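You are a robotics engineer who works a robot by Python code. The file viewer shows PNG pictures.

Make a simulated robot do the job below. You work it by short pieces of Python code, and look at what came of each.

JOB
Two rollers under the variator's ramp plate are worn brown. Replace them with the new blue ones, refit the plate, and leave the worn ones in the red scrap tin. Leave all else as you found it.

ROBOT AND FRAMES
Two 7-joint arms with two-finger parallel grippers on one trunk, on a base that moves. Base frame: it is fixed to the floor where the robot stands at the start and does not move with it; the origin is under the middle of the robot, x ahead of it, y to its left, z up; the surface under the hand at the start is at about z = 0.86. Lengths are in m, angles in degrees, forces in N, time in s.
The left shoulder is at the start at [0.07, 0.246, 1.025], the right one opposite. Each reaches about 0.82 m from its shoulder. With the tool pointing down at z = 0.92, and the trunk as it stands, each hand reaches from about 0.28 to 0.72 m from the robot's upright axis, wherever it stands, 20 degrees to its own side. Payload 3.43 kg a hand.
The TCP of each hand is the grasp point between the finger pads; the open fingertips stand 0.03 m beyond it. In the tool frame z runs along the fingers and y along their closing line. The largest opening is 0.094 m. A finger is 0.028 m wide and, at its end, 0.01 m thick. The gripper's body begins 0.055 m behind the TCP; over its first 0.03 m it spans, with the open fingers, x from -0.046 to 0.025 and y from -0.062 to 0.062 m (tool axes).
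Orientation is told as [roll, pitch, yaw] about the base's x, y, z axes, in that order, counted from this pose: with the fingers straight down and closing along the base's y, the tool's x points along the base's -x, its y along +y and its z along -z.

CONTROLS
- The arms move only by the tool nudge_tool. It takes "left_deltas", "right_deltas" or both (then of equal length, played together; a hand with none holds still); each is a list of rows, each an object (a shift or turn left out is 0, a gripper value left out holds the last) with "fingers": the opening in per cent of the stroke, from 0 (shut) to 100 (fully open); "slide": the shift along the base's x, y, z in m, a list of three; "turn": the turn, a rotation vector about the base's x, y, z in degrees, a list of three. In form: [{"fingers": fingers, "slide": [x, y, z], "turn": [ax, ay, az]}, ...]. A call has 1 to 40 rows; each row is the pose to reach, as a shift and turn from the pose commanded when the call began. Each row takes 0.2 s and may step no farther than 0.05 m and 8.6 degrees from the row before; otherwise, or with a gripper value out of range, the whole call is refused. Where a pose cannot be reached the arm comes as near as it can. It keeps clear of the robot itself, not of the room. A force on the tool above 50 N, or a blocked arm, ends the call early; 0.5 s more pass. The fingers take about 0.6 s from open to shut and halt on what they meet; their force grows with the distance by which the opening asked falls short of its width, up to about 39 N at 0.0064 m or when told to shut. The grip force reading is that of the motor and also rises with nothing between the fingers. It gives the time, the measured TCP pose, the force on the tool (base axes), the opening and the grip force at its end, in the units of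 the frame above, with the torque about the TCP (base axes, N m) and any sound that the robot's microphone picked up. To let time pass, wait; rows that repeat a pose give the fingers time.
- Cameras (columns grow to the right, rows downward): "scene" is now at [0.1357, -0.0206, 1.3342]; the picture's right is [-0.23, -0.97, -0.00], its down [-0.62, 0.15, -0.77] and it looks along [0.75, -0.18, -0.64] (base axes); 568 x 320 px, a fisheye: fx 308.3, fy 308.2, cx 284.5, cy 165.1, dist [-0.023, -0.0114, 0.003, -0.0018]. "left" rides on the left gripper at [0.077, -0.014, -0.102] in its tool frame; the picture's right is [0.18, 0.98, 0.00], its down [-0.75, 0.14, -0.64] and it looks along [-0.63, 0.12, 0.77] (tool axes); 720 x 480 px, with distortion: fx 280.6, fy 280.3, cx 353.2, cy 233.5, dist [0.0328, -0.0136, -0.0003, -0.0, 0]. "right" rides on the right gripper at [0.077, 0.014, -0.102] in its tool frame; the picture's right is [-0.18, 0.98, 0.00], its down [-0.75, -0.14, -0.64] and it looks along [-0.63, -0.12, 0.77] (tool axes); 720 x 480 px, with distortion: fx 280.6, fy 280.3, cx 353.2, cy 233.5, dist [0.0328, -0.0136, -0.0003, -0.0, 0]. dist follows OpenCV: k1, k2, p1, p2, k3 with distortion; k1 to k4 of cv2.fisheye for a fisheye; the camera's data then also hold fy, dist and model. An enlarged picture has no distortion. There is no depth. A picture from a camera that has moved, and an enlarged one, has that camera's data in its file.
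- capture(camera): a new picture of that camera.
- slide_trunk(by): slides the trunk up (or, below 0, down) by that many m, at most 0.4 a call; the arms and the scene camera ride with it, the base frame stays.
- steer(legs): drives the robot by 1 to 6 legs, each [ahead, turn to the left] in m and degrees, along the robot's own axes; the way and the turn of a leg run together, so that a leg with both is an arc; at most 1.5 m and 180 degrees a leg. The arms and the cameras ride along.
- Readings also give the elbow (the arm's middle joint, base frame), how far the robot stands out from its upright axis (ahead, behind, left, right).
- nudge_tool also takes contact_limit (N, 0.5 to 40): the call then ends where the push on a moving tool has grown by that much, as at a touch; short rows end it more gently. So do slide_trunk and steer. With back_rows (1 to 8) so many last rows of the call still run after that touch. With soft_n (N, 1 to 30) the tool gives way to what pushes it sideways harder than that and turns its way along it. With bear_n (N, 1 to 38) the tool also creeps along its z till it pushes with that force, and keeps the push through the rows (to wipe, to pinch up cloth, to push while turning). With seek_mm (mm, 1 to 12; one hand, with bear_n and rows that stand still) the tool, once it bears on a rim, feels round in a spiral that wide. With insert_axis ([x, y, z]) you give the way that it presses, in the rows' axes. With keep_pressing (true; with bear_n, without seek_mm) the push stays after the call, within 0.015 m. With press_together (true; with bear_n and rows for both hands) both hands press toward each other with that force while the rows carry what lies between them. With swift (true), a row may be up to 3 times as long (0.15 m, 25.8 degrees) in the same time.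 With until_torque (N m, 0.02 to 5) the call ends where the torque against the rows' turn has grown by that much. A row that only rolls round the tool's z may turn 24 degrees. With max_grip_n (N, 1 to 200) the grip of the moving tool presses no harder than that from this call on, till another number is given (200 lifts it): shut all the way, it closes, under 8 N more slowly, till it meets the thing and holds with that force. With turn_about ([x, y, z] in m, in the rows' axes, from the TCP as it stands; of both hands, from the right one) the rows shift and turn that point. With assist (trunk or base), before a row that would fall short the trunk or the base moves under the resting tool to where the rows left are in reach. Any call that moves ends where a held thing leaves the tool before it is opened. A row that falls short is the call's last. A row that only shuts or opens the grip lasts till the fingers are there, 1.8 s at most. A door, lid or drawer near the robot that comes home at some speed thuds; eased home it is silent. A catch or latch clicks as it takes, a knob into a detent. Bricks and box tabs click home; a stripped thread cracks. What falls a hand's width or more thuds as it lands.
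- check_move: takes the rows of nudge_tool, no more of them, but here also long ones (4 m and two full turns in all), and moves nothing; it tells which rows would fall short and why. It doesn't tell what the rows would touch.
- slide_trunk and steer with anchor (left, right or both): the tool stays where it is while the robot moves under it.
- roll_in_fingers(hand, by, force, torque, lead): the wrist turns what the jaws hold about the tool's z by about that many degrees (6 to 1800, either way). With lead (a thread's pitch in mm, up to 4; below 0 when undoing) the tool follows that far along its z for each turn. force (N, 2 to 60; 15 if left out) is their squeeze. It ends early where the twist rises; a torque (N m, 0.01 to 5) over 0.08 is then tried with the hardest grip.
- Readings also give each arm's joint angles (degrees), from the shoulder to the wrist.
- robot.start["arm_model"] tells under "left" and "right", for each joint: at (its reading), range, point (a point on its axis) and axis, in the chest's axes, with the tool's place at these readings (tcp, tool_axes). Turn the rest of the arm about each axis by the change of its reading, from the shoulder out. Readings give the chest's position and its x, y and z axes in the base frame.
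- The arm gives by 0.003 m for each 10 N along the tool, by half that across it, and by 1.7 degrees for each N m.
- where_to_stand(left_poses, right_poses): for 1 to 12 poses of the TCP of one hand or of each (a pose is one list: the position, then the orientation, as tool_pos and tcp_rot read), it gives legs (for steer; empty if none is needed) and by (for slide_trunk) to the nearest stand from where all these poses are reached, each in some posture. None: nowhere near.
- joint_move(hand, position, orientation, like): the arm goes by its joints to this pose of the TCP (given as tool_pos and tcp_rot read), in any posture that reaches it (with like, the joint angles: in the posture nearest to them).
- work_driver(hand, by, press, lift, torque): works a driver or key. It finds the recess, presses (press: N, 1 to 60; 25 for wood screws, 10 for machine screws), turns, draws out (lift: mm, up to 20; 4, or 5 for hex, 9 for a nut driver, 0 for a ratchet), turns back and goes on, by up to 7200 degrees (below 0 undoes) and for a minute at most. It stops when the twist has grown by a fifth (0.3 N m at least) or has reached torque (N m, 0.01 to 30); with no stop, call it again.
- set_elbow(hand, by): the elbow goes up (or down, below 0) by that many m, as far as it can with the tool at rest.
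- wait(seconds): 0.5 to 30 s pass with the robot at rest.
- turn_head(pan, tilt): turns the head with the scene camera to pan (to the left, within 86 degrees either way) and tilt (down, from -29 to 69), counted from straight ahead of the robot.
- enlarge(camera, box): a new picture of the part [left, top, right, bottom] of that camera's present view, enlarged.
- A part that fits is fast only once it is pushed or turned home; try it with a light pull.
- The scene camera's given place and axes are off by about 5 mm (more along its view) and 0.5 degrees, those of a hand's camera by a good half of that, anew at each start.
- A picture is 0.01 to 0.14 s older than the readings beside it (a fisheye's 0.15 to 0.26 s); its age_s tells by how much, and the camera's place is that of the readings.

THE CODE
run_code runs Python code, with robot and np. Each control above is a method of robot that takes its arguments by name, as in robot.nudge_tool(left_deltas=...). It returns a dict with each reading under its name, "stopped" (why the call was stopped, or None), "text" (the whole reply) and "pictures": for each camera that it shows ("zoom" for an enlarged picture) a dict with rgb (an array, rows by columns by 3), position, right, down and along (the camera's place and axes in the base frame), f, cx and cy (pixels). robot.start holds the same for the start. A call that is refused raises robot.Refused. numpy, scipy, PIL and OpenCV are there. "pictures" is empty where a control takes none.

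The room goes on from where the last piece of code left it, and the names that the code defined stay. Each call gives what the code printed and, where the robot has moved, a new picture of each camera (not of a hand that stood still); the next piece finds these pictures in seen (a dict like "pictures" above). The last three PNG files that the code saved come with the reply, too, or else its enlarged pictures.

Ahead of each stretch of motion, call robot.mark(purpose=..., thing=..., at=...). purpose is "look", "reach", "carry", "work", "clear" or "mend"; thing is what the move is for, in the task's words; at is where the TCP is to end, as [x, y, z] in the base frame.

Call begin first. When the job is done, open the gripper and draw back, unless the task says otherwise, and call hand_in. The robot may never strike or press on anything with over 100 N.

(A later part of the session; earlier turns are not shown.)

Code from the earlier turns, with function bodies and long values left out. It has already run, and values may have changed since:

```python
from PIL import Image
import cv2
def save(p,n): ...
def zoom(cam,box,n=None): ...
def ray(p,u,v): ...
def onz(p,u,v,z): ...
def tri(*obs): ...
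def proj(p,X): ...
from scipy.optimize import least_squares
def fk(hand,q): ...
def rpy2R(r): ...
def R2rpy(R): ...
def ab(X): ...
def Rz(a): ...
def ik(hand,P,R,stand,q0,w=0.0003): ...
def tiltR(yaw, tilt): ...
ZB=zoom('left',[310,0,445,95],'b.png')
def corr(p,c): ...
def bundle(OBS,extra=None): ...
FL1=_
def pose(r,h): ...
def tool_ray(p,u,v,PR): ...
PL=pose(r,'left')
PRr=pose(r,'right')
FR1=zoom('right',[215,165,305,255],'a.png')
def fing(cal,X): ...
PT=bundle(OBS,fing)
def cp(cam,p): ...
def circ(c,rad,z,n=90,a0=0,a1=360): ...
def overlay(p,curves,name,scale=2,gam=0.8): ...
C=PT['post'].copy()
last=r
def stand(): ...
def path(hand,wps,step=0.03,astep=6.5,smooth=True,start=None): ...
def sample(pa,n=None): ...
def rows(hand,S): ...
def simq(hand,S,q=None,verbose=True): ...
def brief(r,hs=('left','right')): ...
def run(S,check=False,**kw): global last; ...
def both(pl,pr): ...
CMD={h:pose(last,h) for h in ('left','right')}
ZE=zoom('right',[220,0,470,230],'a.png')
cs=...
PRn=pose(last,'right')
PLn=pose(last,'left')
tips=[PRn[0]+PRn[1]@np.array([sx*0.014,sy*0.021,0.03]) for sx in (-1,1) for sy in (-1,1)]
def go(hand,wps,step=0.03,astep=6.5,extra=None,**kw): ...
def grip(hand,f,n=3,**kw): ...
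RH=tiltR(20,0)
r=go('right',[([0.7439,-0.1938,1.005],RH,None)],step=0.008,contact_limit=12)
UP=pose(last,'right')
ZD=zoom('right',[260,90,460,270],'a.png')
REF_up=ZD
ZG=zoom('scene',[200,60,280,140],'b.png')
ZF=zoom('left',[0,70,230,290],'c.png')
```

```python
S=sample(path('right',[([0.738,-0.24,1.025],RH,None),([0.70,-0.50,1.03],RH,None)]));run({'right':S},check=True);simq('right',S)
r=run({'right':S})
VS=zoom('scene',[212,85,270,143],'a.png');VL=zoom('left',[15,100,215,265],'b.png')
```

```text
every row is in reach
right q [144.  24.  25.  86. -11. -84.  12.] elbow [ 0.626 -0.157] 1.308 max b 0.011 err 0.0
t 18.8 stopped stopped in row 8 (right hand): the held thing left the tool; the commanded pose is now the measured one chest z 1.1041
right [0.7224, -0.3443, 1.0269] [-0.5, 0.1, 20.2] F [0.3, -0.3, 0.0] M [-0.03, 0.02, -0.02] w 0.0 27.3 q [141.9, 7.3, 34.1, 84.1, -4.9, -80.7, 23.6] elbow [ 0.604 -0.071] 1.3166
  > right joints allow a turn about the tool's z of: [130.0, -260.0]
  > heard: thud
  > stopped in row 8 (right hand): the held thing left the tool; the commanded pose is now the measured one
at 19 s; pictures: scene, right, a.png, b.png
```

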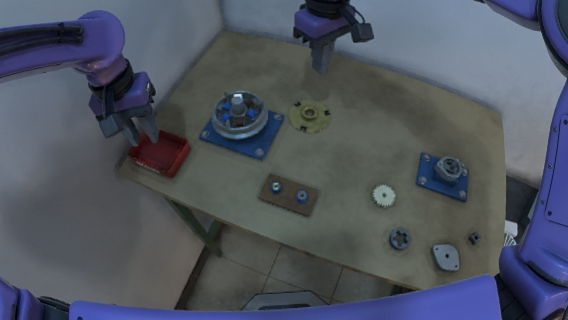

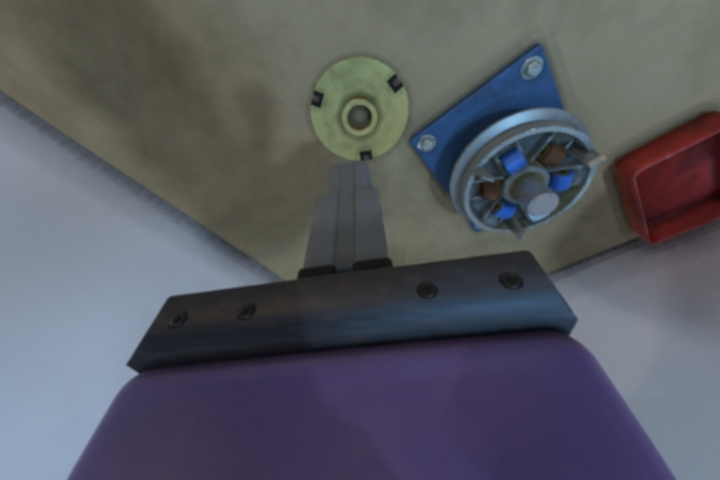

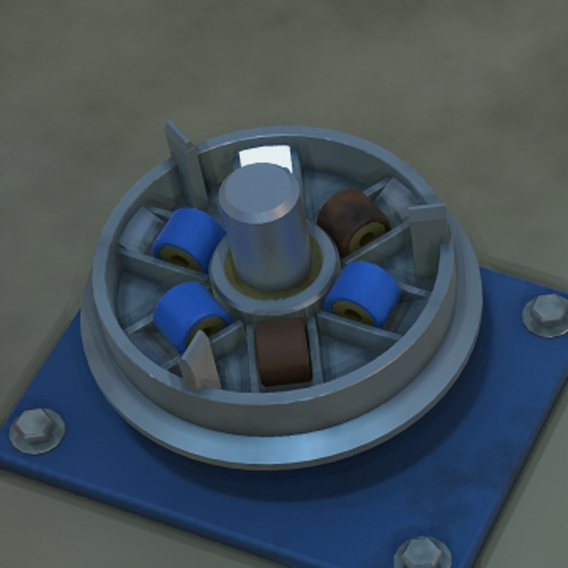

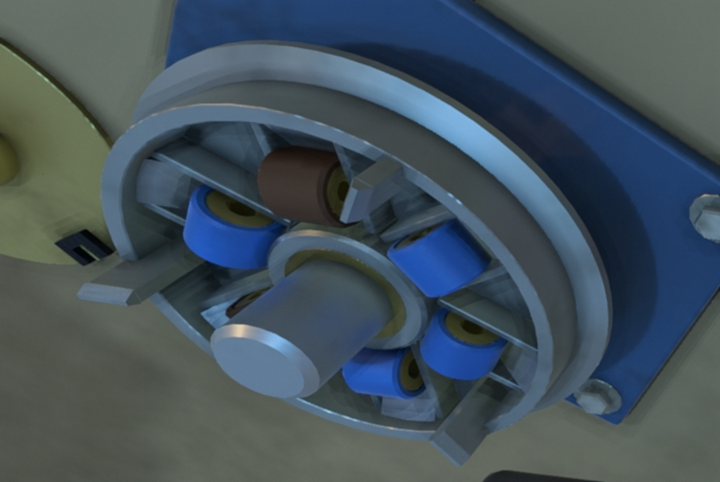

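```python
PD=zoom('right',[295,45,425,175],'a.png');PS=zoom('scene',[282,90,338,146],'b.png');VR=zoom('right',[435,95,615,250])
P,R=UP
def tcirc(PR,c,rad,z,n=120):
    P,R=PR;return (R@circ(c,rad,z,n).T).T+P
for zt in (0.0215,):
    cs=[tcirc(UP,(0,-0.0005),0.016,zt),tcirc(UP,(0,-0.0005),0.016,zt+0.01),tcirc(UP,(0,-0.0005),0.0453,zt+0.01)]
tips=[P+R@np.array([sx*0.014,sy*0.0163,0.03]) for sx in (-1,1) for sy in (-1,1)]
overlay(cp('right',REF_up),cs+[np.array(tips)],'c.png',scale=2)
```

```text
at 19 s; pictures: a.png, b.png, c.png
```

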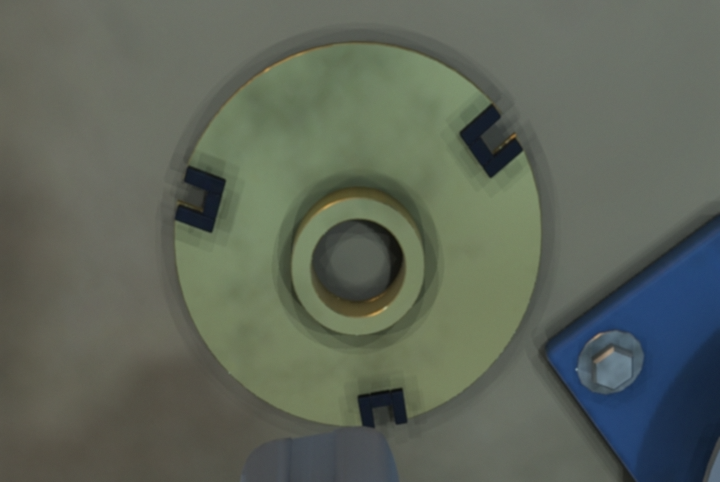

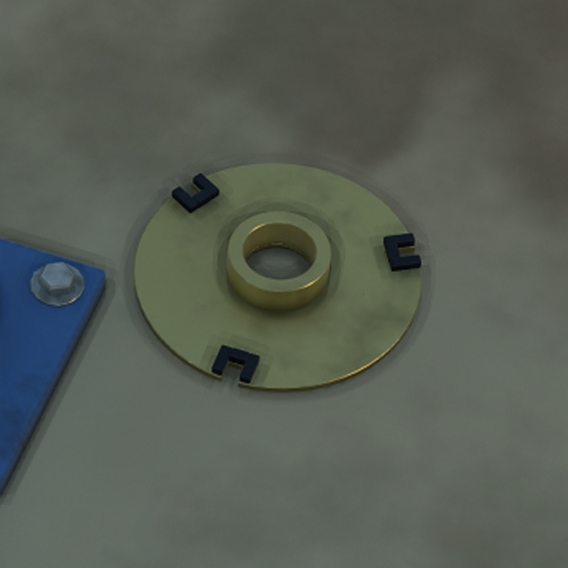

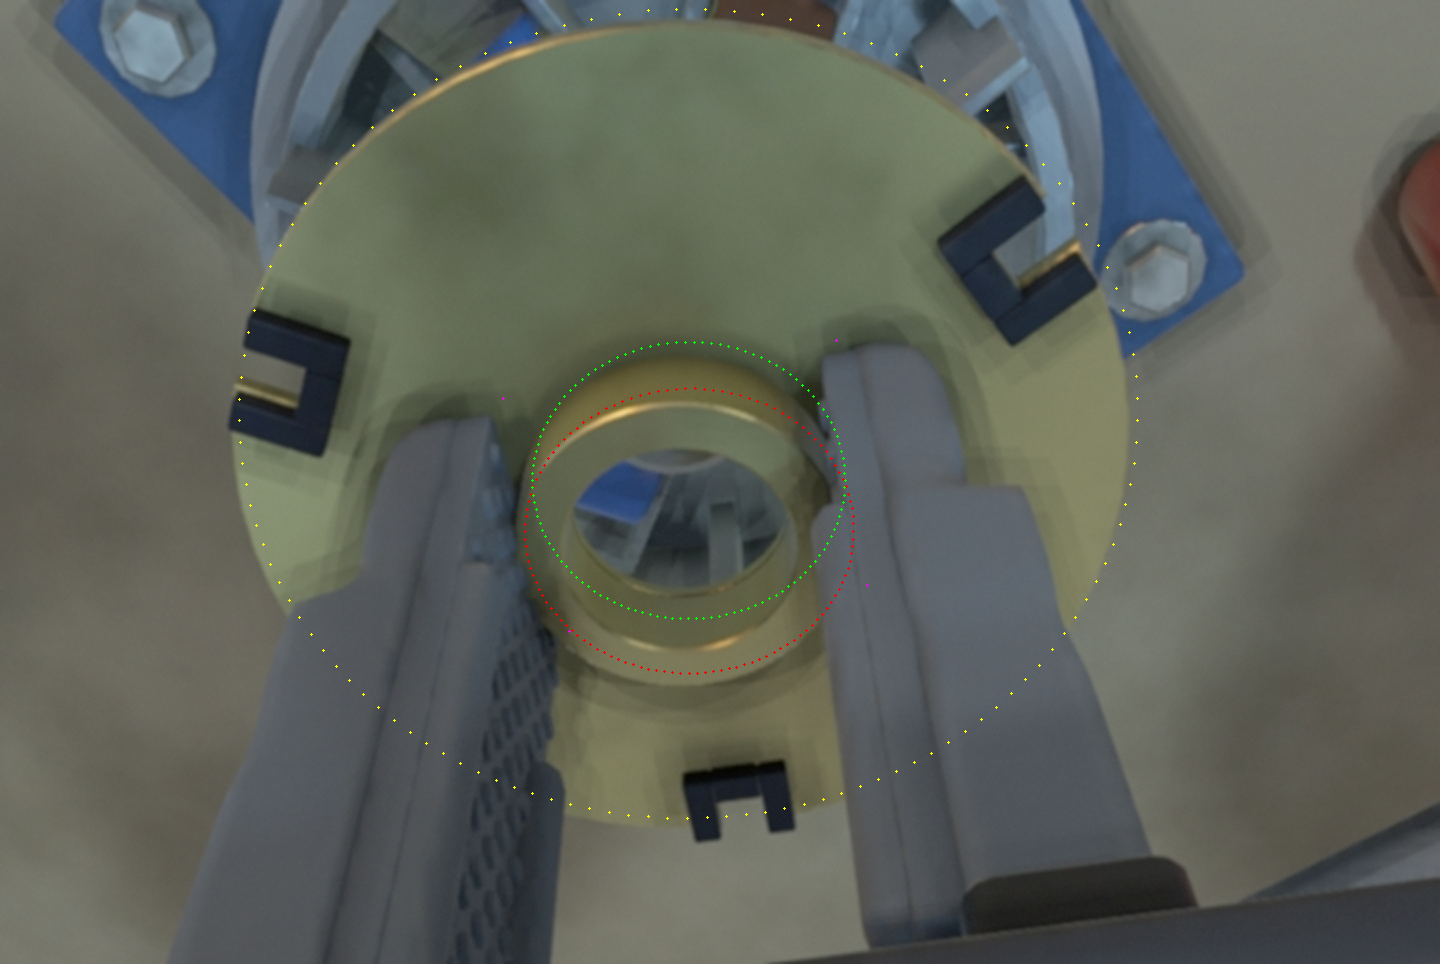

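```python
def up(p,box,name,s=3,gam=0.75):
    im=(255*(p['rgb']/255.)**gam).astype(np.uint8)[box[1]:box[3],box[0]:box[2]]
    Image.fromarray(cv2.resize(im,None,fx=s,fy=s,interpolation=cv2.INTER_CUBIC)).save(name)
up(VS,(80,110,480,450),'a.png')
VL2=zoom('left',[45,120,180,250]);up(VL2,(0,0,720,482),'b.png',2)
VR2=zoom('right',[450,110,605,240]);up(VR2,(0,0,720,482),'c.png',2)
```

```text
at 19 s; pictures: a.png, b.png, c.png
```

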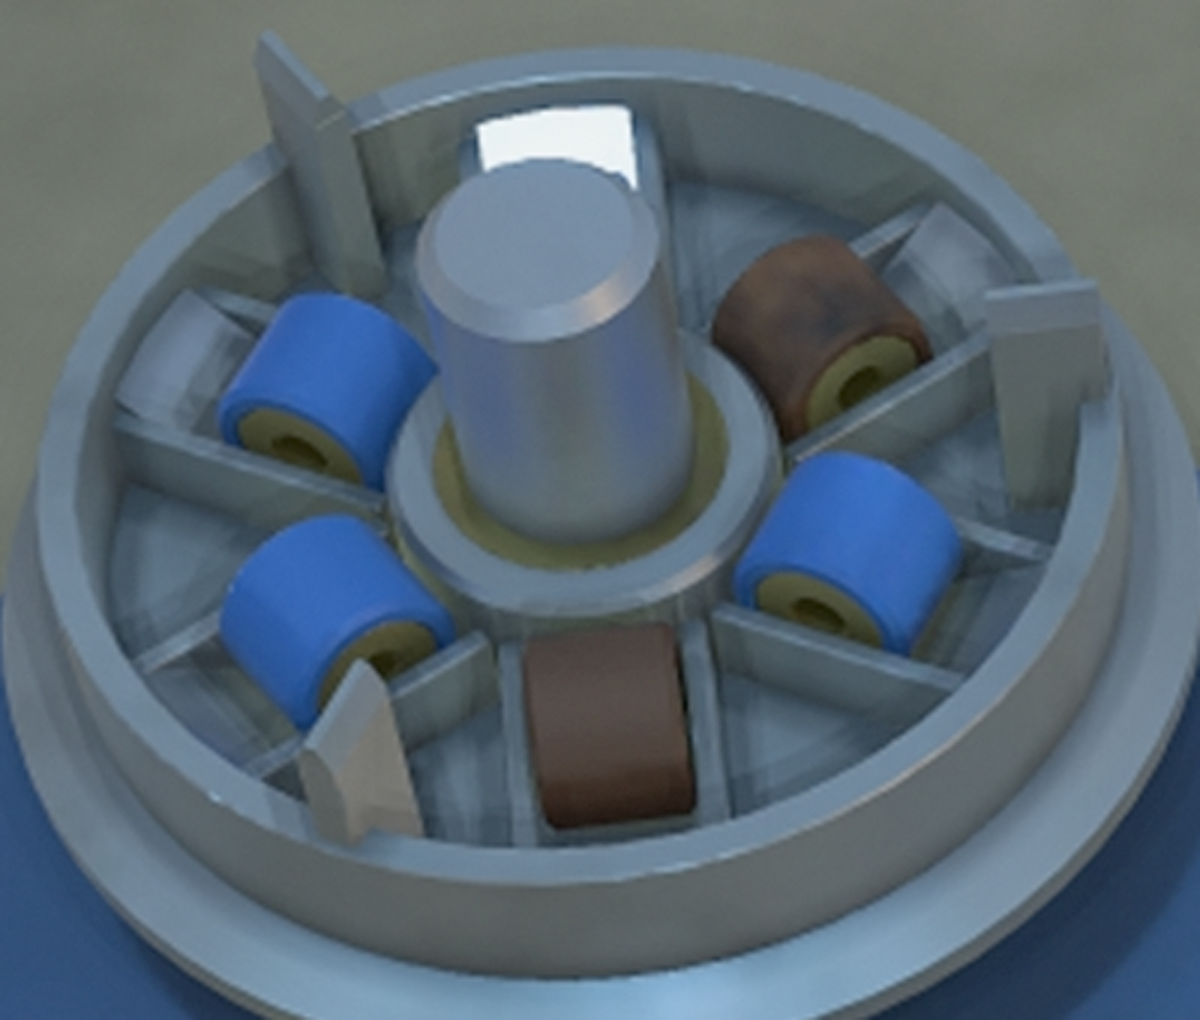

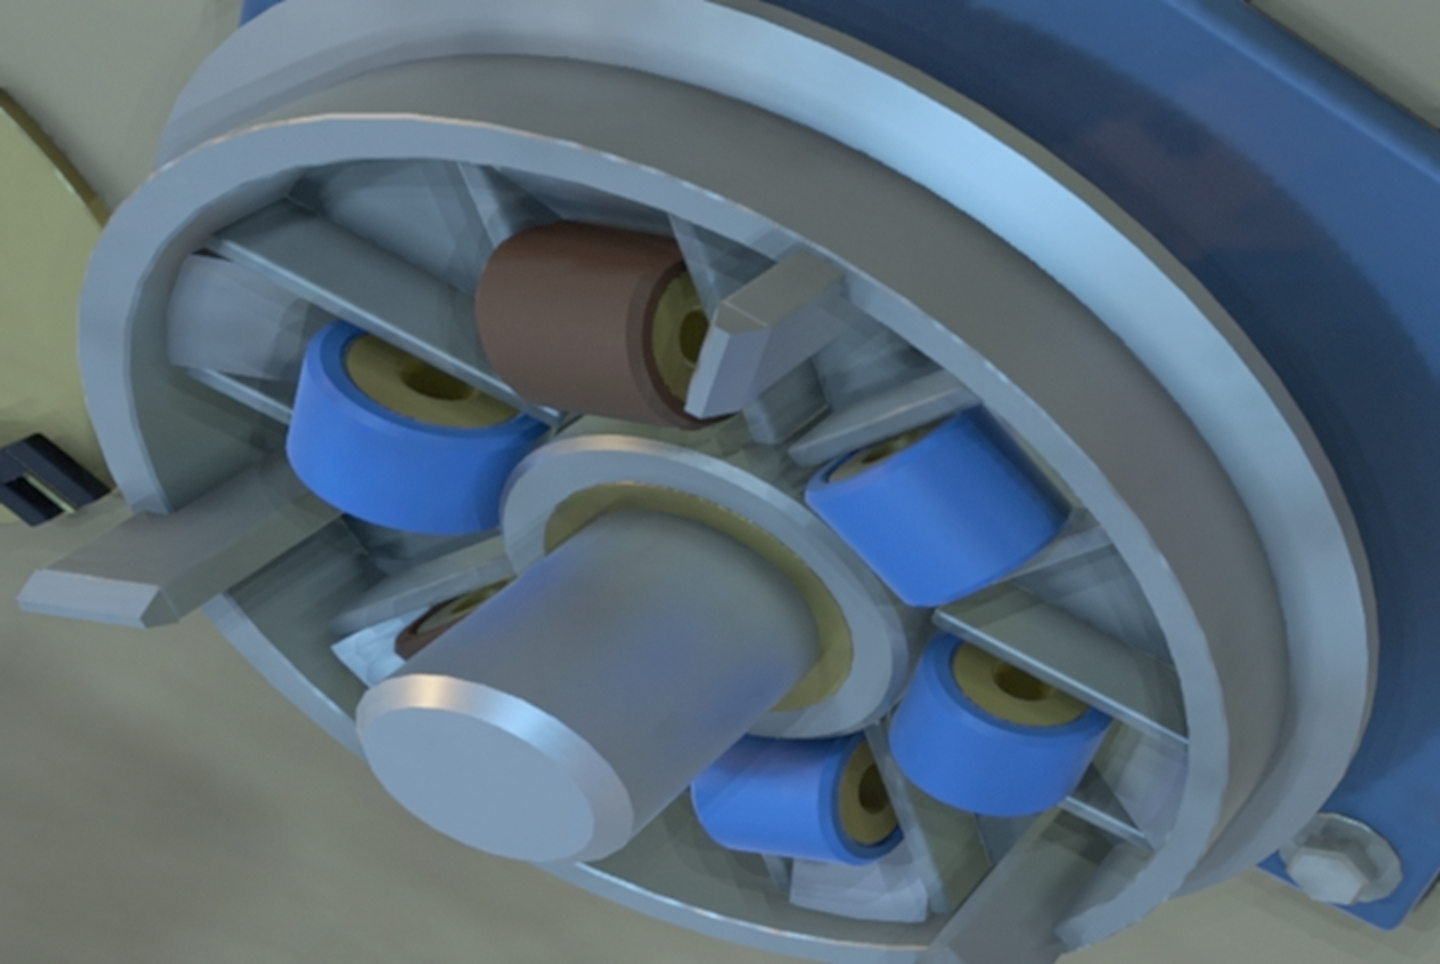

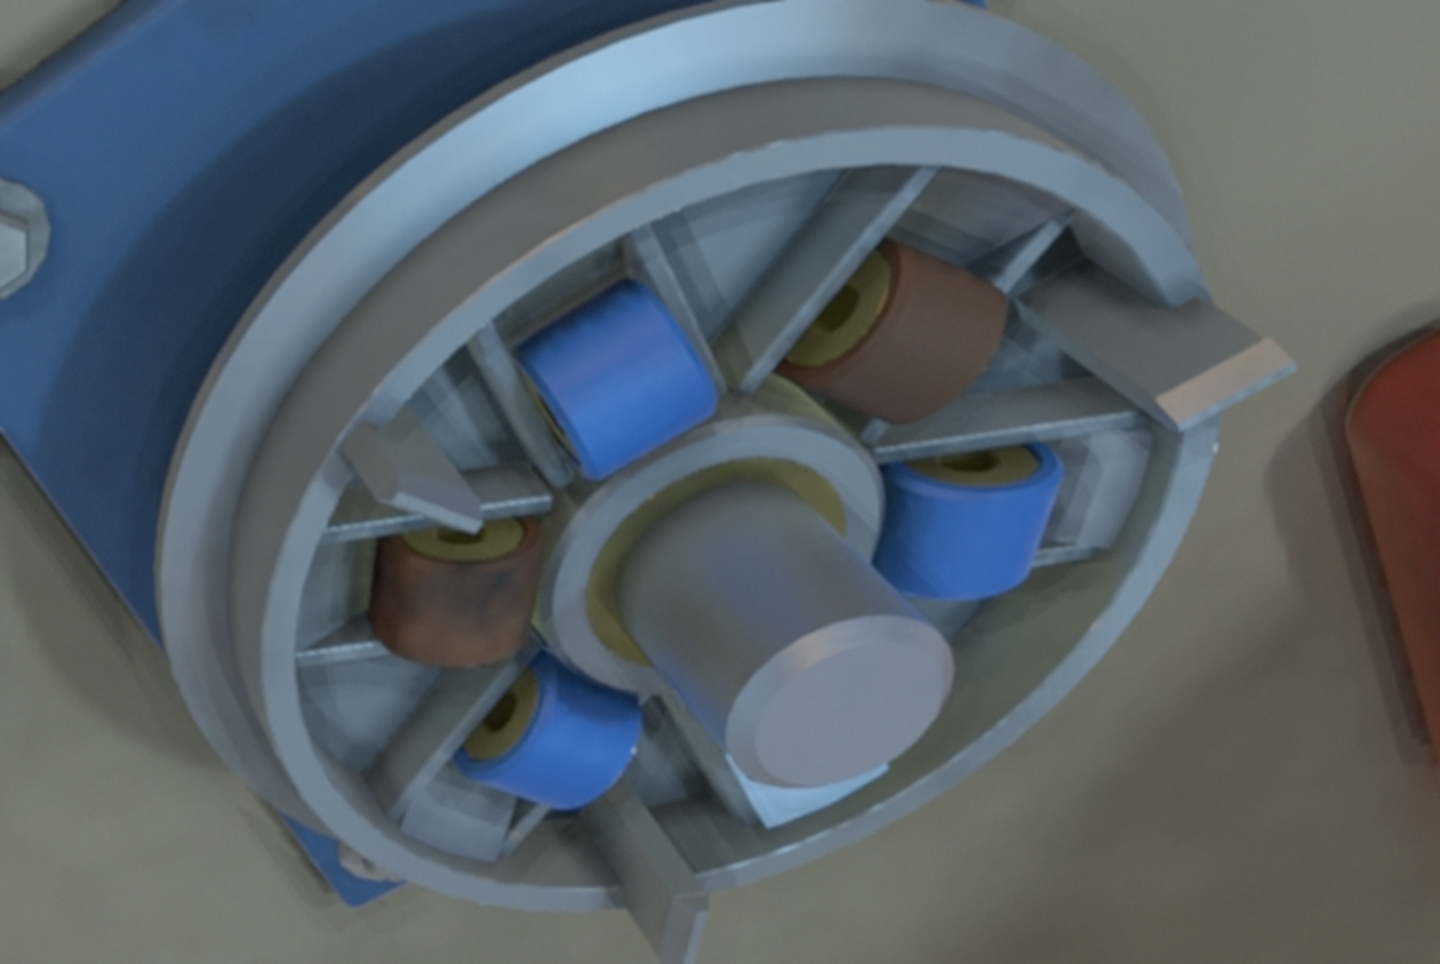

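```python
def s3(u,v): return (80+(u+.5)/3-.5,110+(v+.5)/3-.5)
def h2(u,v): return ((u+.5)/2-.5,(v+.5)/2-.5)
F={'post':dict(S=s3(537,232),L=h2(484,785),R=h2(850,710)),
'h230':dict(S=s3(817,612),L=h2(427,380)),'h290':dict(S=s3(862,385),R=h2(465,532)),'h110':dict(S=s3(385,662),L=h2(880,455),R=h2(972,460)),
'h50':dict(S=s3(299,452),L=h2(1020,682)),
'rib260i':dict(S=s3(988,292),L=h2(148,622),R=h2(480,527)),'rib260o':dict(S=s3(1097,283),L=h2(20,605),R=h2(390,497)),
'rib140i':dict(S=s3(362,660),L=h2(690,410),R=h2(1180,428)),'rib140o':dict(S=s3(308,742),L=h2(715,312),R=h2(1295,367)),
'w230i':dict(S=s3(714,612),L=h2(560,418),R=h2(718,395)),'w110i':dict(S=s3(485,637),L=h2(792,453),R=h2(873,455)),
'w290i':dict(S=s3(790,452),R=h2(552,503)),'w50i':dict(S=s3(384,503),L=h2(935,617)),'w50o':dict(S=s3(118,422),L=h2(1188,745))}
PP=dict(S=cp('scene',VS),L=cp('left',VL2),R=cp('right',VR2))
names=list(F)
def fobj(x):
    cam={'S':corr(PP['S'],np.r_[x[0:3],0,0,0]),'L':PP['L'],'R':corr(PP['R'],np.r_[x[3:6],0,0,0])};res=list(x[:6]/0.003)
    for n,X in zip(names,x[6:].reshape(-1,3)):
        for k,(u,v) in F[n].items():
            o,d=ray(cam[k],u,v);res+=list(np.cross(d,X-o)/0.0003)
    return res
s=least_squares(fobj,np.r_[np.zeros(6),np.tile(C,len(names))],x_scale=0.002);print(s.cost,s.x[:6])
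PQ=dict(zip(names,s.x[6:].reshape(-1,3)));CV=PQ['post'].copy();print(CV)
CAMS={'S':corr(PP['S'],np.r_[s.x[0:3],0,0,0]),'L':PP['L'],'R':corr(PP['R'],np.r_[s.x[3:6],0,0,0])}
for n in names[1:]:
    d=PQ[n]-CV;a0=float(''.join(c for c in n if c.isdigit()));l=Rz(-a0)@d
    print(n,'r,t,dz',l,'ang',round(np.degrees(np.arctan2(d[1],d[0]))%360,1),'z',PQ[n][2].round(4))
```

```text
14.171464772523372 [ 0.0028  0.0002  0.001   0.002   0.0008 -0.0039]
[ 0.7423 -0.1892  0.9502]
h230 r,t,dz [ 0.0272 -0.0067 -0.0336] ang 216.1 z 0.9166
h290 r,t,dz [ 0.0274 -0.0067 -0.0344] ang 276.4 z 0.9158
h110 r,t,dz [ 0.0274  0.0068 -0.0331] ang 123.9 z 0.9171
h50 r,t,dz [ 0.0268  0.0068 -0.0336] ang 64.3 z 0.9166
rib260i r,t,dz [ 0.0396  0.0004 -0.0155] ang 260.5 z 0.9347
rib260o r,t,dz [ 0.0503  0.0006 -0.0159] ang 260.6 z 0.9343
rib140i r,t,dz [ 0.0397 -0.0001 -0.0143] ang 139.8 z 0.9359
rib140o r,t,dz [ 0.0503  0.0001 -0.0142] ang 140.1 z 0.936
w230i r,t,dz [ 0.0174 -0.0087 -0.0354] ang 203.5 z 0.9148
w110i r,t,dz [ 0.0175  0.0088 -0.0349] ang 136.7 z 0.9153
w290i r,t,dz [ 0.0176 -0.0084 -0.0352] ang 264.5 z 0.915
w50i r,t,dz [ 0.0173  0.0085 -0.0349] ang 76.2 z 0.9154
w50o r,t,dz [ 0.0436  0.0111 -0.0321] ang 64.3 z 0.9181
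at 19 s; pictures: none, as the robot has not moved
```

```python
def prof(p,PR,pts,x):
    for u,v in pts:
        o,d=tool_ray(p,u,v,PR);print((u,v),(o+d*(x-o[0])/d[0])*1000)
print('left cam, finger -y');prof(cp('left',FL1),PL,[(433,92),(392,82),(345,78),(315,88),(295,110),(260,158),(225,210),(137,220),(70,295),(350,240),(380,270)],0.014)
FC=zoom('right',[305,150,395,240],'a.png')
# roller size
RC=zoom('scene',[262,168,318,224]);up(RC,(60,120,520,400),'b.png',3)
FS=zoom('scene',[295,25,351,81]);up(FS,(100,0,460,568),'c.png',2,0.6)
print(FC['f'],RC['f'])
```

```text
left cam, finger -y
(433, 92) [ 14.     -47.8406  29.6582]
(392, 82) [ 14.     -51.5667  30.223 ]
(345, 78) [ 14.     -55.404   29.3919]
(315, 88) [ 14.     -57.0787  26.4537]
(295, 110) [ 14.     -57.2744  21.7541]
(260, 158) [ 14.     -57.0779  12.5831]
(225, 210) [ 14.     -56.7      3.7897]
(137, 220) [ 14.     -61.7295   0.3864]
(70, 295) [ 14.     -61.8456 -10.4687]
(350, 240) [ 14.     -47.1204   2.4008]
(380, 270) [ 14.     -43.9393  -1.1141]
1505.4 2118.9
at 19 s; pictures: a.png, b.png, c.png
```

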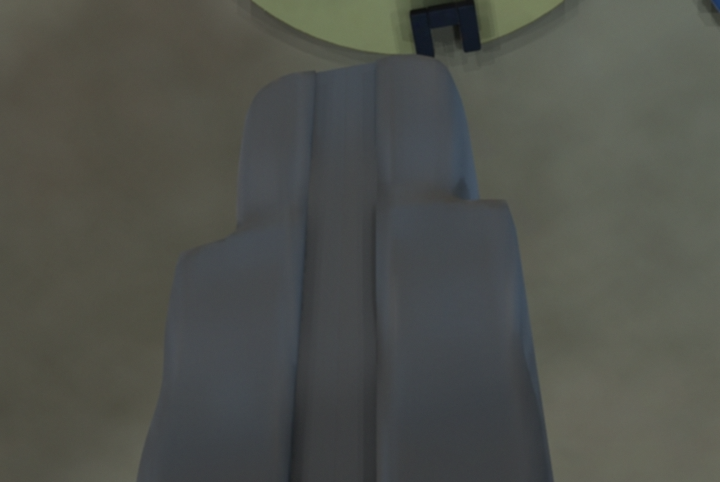

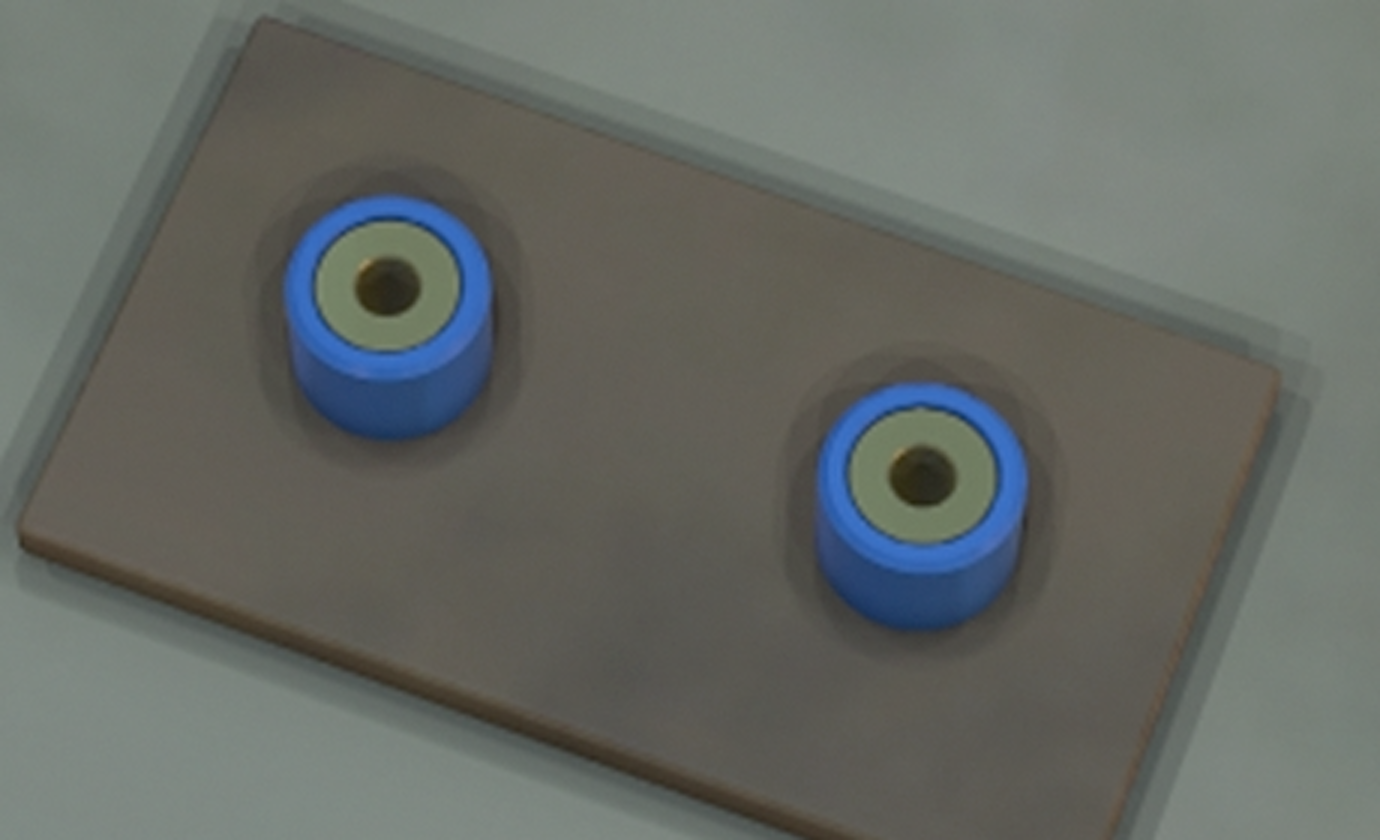

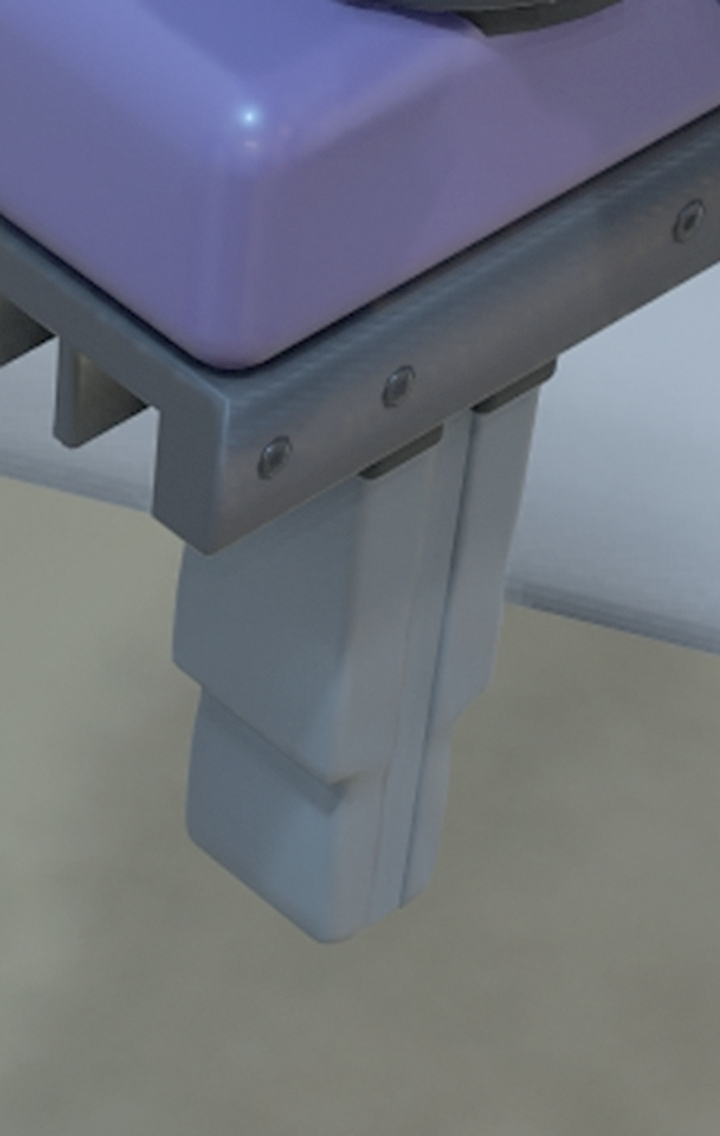

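```python
def seg(a,b,n=25): return np.linspace(a,b,n)
def loc(Cc,ang,pts): return (Rz(ang)@np.atleast_2d(pts).T).T+Cc
def roller_pts(x,dz,R=0.009,h=0.007,t0=0,n=40):
    t=np.linspace(0,2*np.pi,n);return np.vstack([np.c_[x+(R-0.0005)*np.cos(t),np.full(n,t0+s*(h-0.0003)),dz+(R-0.0005)*np.sin(t)] for s in (-1,1)])
G=dict(rim=-0.0285,boss=-0.0275,rr=0.0272,rz=-0.0337,ribt=0.0015)
def vmodel(Cc,a0=0,rollers=(50,110,170,230,290,350)):
    cs=[np.vstack([circ(Cc,0.009,Cc[2],50),circ(Cc,0.011,Cc[2]-0.002,50)]),np.vstack([circ(Cc,0.0468,Cc[2]+G['rim'],150),circ(Cc,0.0505,Cc[2]+G['rim'],150)]),circ(Cc,0.0165,Cc[2]+G['boss'])]
    cs.append(np.vstack([loc(Cc,a+a0,roller_pts(G['rr'],G['rz'])) for a in rollers]))
    cs.append(np.vstack([loc(Cc,a+a0,seg([0.0175,s*t,-0.0351],[0.046,s*t,-0.0322],15)) for a in range(50,351,60) for s in (-1,1) for t in (0.0081,0.0098)]))
    cs.append(np.vstack([loc(Cc,a+a0,np.vstack([seg([0.0396,s*G['ribt'],-0.036],[0.0396,s*G['ribt'],-0.0175],12),seg([0.0396,s*G['ribt'],-0.0175],[0.0504,s*G['ribt'],-0.0175],8),seg([0.0396,0,-0.015],[0.0504,0,-0.015],8)])) for a in (20,140,260) for s in (-1,1)]))
    return cs
def crop(p,box):
    q=dict(p);q['rgb']=p['rgb'][box[1]:box[3],box[0]:box[2]];q['cx']=p['cx']-box[0];q['cy']=p['cy']-box[1];return q
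overlay(crop(CAMS['S'],(80,110,480,450)),vmodel(CV),'a.png',3);overlay(CAMS['L'],vmodel(CV),'b.png',2);overlay(CAMS['R'],vmodel(CV),'c.png',2)
```

```text
at 19 s; pictures: a.png, b.png, c.png
```

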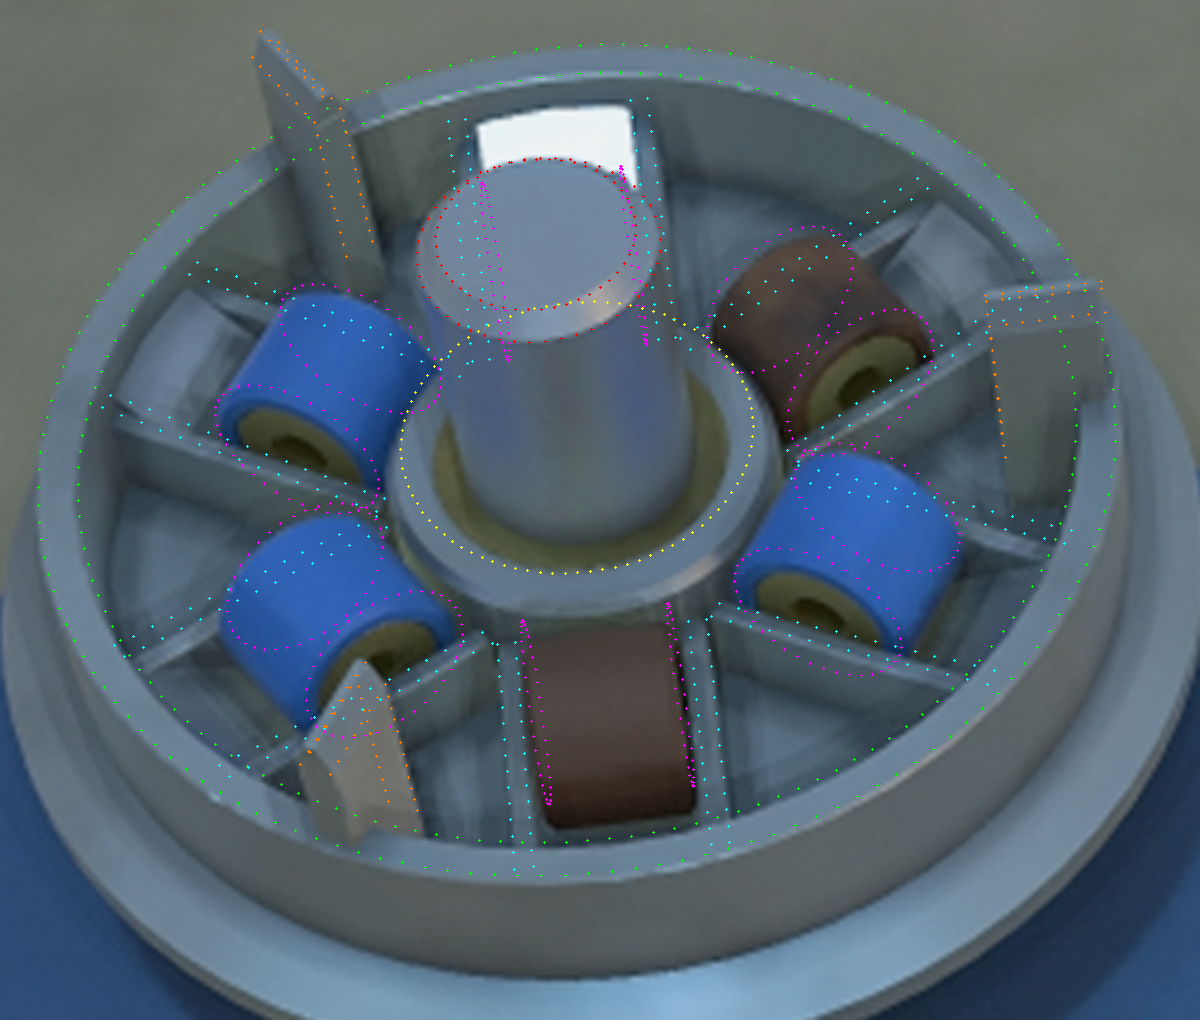

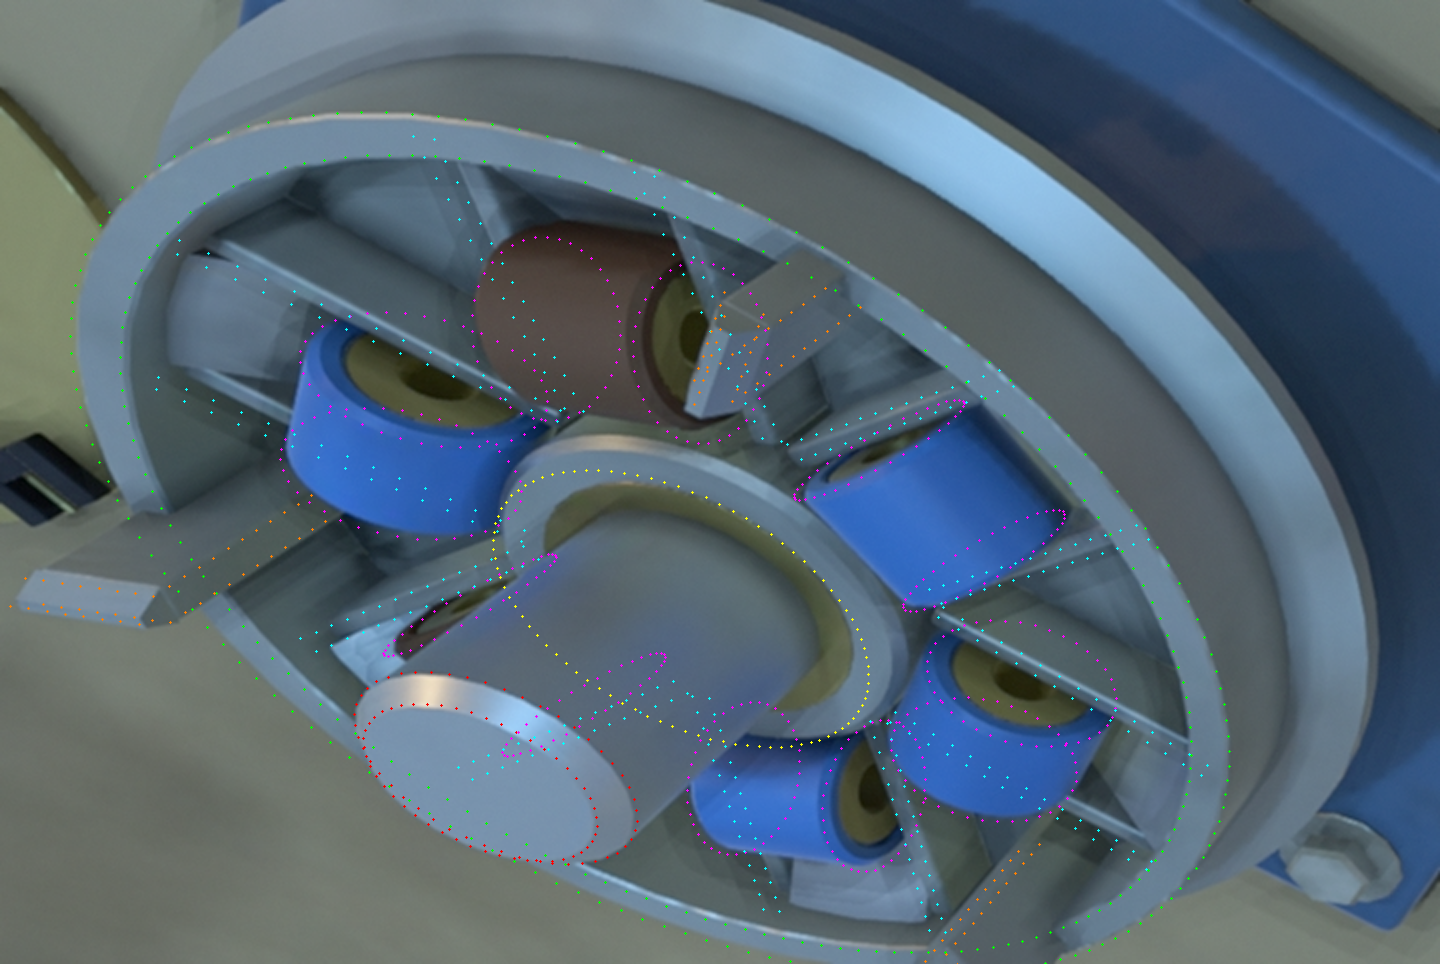

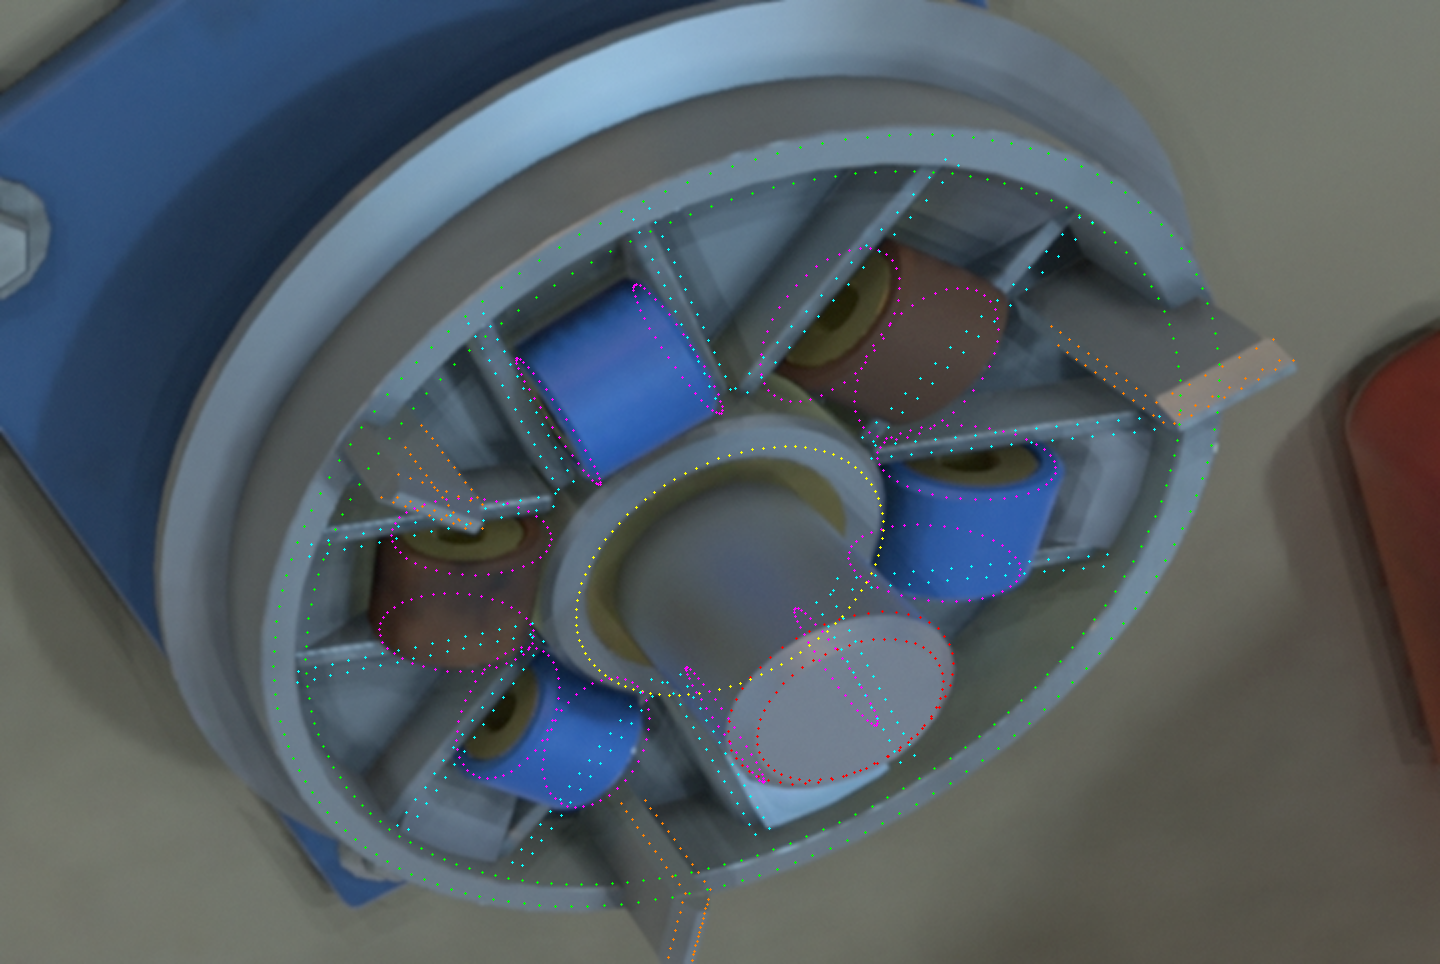

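```python
G.update(rim=-0.029,boss=-0.030,rr=0.0277,rz=-0.0342,ribt=0.002)
for nm,a,b in (('140',h2(722,297),h2(765,328)),('260',h2(162,588),h2(178,622))):
    A=onz(CAMS['L'],*a,CV[2]-0.0178);B=onz(CAMS['L'],*b,CV[2]-0.0178);print(nm,Rz(-float(nm))@(A-CV),Rz(-float(nm))@(B-CV))
pb=cp('left',ZB)
for pt in ((118,16),(118,41),(170,19),(170,46)): print('top view',Rz(-260)@(onz(pb,*pt,C[2]-0.018)-onz(pb,364,63,C[2])))
def sd_cyl(P,c,ax,R,h):
    d=P-c;a=d@ax;r=np.linalg.norm(d-np.outer(a,ax),axis=1);q=np.c_[r-R,np.abs(a)-h]
    return np.minimum(q.max(1),0)+np.linalg.norm(np.maximum(q,0),axis=1)
ez=np.array([0,0,1.])
def obst(P):
    o={}
    o['nb']=min(sd_cyl(P,Rz(a)@[G['rr'],0,G['rz']],Rz(a)@[0,1,0],0.009,0.0075).min() for a in (60,-60))
    o['boss']=sd_cyl(P,np.array([0,0,G['boss']-0.02]),ez,0.018,0.02).min()
    o['post']=sd_cyl(P,np.array([0,0,-0.021]),ez,0.011,0.02).min()
    o['wall']=(P[:,2]+0.035).min()
    r=np.linalg.norm(P[:,:2],axis=1);q=np.c_[np.abs(r-0.0488)-0.0018,P[:,2]-G['rim']]
    o['rim']=(np.minimum(q.max(1),0)+np.linalg.norm(np.maximum(q,0),axis=1)).min()
    return o
def fingerpts(xc,zc,th,g):
    # xc,zc: tip-edge centre; th>0 leans in toward the post
    th=np.radians(th);w=np.array([np.cos(th),0,np.sin(th)]);u=np.array([-np.sin(th),0,np.cos(th)])
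    W,U,T=np.meshgrid(np.linspace(-.014,.014,29),np.linspace(0,0.04,41),np.linspace(0,0.0101,8));W,U,T=W.ravel(),U.ravel(),T.ravel()
    m=(T<0.0066)|(U>0.0035)|((T-0.0066)**2+(0.0035-U)**2<=0.0035**2+1e-9)
    return (np.array([xc,0,zc])+np.outer(W,w)+np.outer(U,u)+np.outer(T+g/2,[0,1,0]))[m]
def area(xc,zc,th):
    th=np.radians(th);X,Z=np.meshgrid(np.linspace(-.0082,.0082,83),np.linspace(-.0082,.0082,83));m=X**2+Z**2<=.0082**2
    X=X+G['rr']-xc;Z=Z+G['rz']-zc;w=X*np.cos(th)+Z*np.sin(th);u=-X*np.sin(th)+Z*np.cos(th)
    return (m&(abs(w)<.014)&(u>0)).sum()*0.04
for th in (-45,-30,0,8,12,16,20,24):
    best=[]
    for xc in np.arange(0.018,0.042,0.001):
        for zc in np.arange(-0.032,-0.018,0.0005):
            o=obst(fingerpts(xc,zc,th,0.0158));o['post']=min(o['post'],obst(fingerpts(xc,zc,th,0.013))['post']) if min(o.values())>0.0009 else o['post']
            if min(o.values())>0.001: best.append((area(xc,zc,th),xc,zc,o));break
    if best:
        b=max(best,key=lambda b:b[0]);print(th,round(b[0]),round(b[1],4),round(b[2],4),{k:round(v*1000,1) for k,v in b[3].items()})
```

```text
140 [ 0.0495  0.0016 -0.0178] [ 0.0488 -0.0019 -0.0178]
260 [ 0.0387 -0.0024 -0.0178] [ 0.0392  0.0016 -0.0178]
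top view [ 0.0498 -0.002  -0.018 ]
top view [ 0.0496  0.002  -0.018 ]
top view [ 0.0392 -0.0025 -0.018 ]
top view [ 0.0389  0.0018 -0.018 ]
-45 47 0.02 -0.024 {'nb': np.float64(3.2), 'boss': np.float64(6.7), 'post': np.float64(1.0), 'wall': np.float64(1.1), 'rim': np.float64(5.8)}
-30 44 0.023 -0.027 {'nb': np.float64(2.2), 'boss': np.float64(5.9), 'post': np.float64(1.7), 'wall': np.float64(1.0), 'rim': np.float64(4.4)}
0 14 0.034 -0.028 {'nb': np.float64(1.5), 'boss': np.float64(4.0), 'post': np.float64(10.0), 'wall': np.float64(7.0), 'rim': np.float64(1.0)}
8 40 0.035 -0.029 {'nb': np.float64(1.2), 'boss': np.float64(4.4), 'post': np.float64(7.1), 'wall': np.float64(4.1), 'rim': np.float64(1.4)}
12 53 0.036 -0.0295 {'nb': np.float64(1.6), 'boss': np.float64(5.1), 'post': np.float64(5.8), 'wall': np.float64(2.6), 'rim': np.float64(1.4)}
16 66 0.037 -0.03 {'nb': np.float64(1.7), 'boss': np.float64(5.6), 'post': np.float64(4.4), 'wall': np.float64(1.1), 'rim': np.float64(1.2)}
20 60 0.037 -0.029 {'nb': np.float64(1.5), 'boss': np.float64(5.5), 'post': np.float64(2.5), 'wall': np.float64(1.2), 'rim': np.float64(2.7)}
24 54 0.038 -0.028 {'nb': np.float64(2.0), 'boss': np.float64(6.3), 'post': np.float64(1.4), 'wall': np.float64(1.3), 'rim': np.float64(3.7)}
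at 19 s; pictures: none, as the robot has not moved
```

```python
CMD={h:pose(last,h) for h in ('left','right')}
CR=np.array([0.7441,-0.1940,0.9477])
def pocket(Cc,ang,xc=0.037,zc=-0.0295,t=0.,lean=16):
    R=tiltR(ang-180,-lean);tip=Cc+Rz(ang)@[xc,t,zc];return tip-0.03*R[:,2],R
TS=zoom('scene',[122,118,200,186],'a.png');TR=zoom('right',[600,100,720,255],'b.png')
pl=path('left',[([0.74,-0.005,1.20],tiltR(-10,0),None)]);simq('left',sample(pl))
P,R=pocket(CR,170,zc=0)
wps=[(P,R,None),([0.72,-0.10,1.0],tiltR(40,10),None),([0.728,-0.04,0.90],tiltR(60,25),None),([0.73,-0.08,1.0],tiltR(80,10),None),(*pocket(CR,290,zc=0.02),None),(*pocket(CR,290),None),(*pocket(CR,290,zc=0.03),None),([0.728,-0.04,0.90],tiltR(90,25),None),([0.7,-0.08,1.0],tiltR(90,10),None),([0.58,-0.21,0.90],tiltR(85,-18),None),([0.58,-0.24,0.89],tiltR(85,50),None),([0.58,-0.21,0.90],tiltR(175,-16),None)]
q=None;st=CMD['right']
for w in wps:
    q=simq('right',sample(path('right',[w],start=st)),q);st=(np.array(w[0]),w[1])
print(robot.check_move(right_deltas=rows('right',wps))['text'])
```

```text
left q [ 167.   27.   28.   89.    7. -111.   66.] elbow [0.234 0.454] 1.356 max b 0.47 err 0.0
right q [128. -17.  36.  61.  20. -98.  65.] elbow [0.581 0.052] 1.255 max b 0.052 err 0.0
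right q [136. -15.  51.  74.  -9. -68.  22.] elbow [0.558 0.04 ] 1.288 max b 0.051 err 0.0
right q [121. -17.  51.  76. -27. -40.  -1.] elbow [0.591 0.063] 1.227 max b 0.063 err 0.0
right q [124. -14.  60.  63. -13. -81. -12.] elbow [0.589 0.053] 1.243 max b 0.056 err 0.0
right q [126.  -8.  54.  69. -27. -95. -36.] elbow [0.607 0.024] 1.255 max b 0.05 err 0.0
right q [121.  -9.  52.  70. -32. -89. -36.] elbow [0.615 0.031] 1.236 max b 0.031 err 0.0
right q [126.  -8.  55.  68. -25. -97. -36.] elbow [0.606 0.023] 1.258 max b 0.027 err 0.0
right q [106. -12.  62.  65. -25. -61. -30.] elbow [0.624 0.057] 1.17 max b 0.057 err 0.0
right q [124. -10.  64.  71. -17. -80. -17.] elbow [0.599 0.037] 1.251 max b 0.052 err 0.0
right q [138.  -9.  50. 107. -27. -72.   0.] elbow [0.57  0.012] 1.303 max b 0.027 err 0.0
right q [104.  51.  59. 124. -38. -36. -53.] elbow [ 0.686 -0.239] 1.138 max b -0.009 err 0.0
right q [125.  15.  60. 125. -70. -67. -66.] elbow [ 0.656 -0.076] 1.257 max b -0.076 err 0.0
every row is in reach
at 19 s; pictures: scene, a.png, b.png
```

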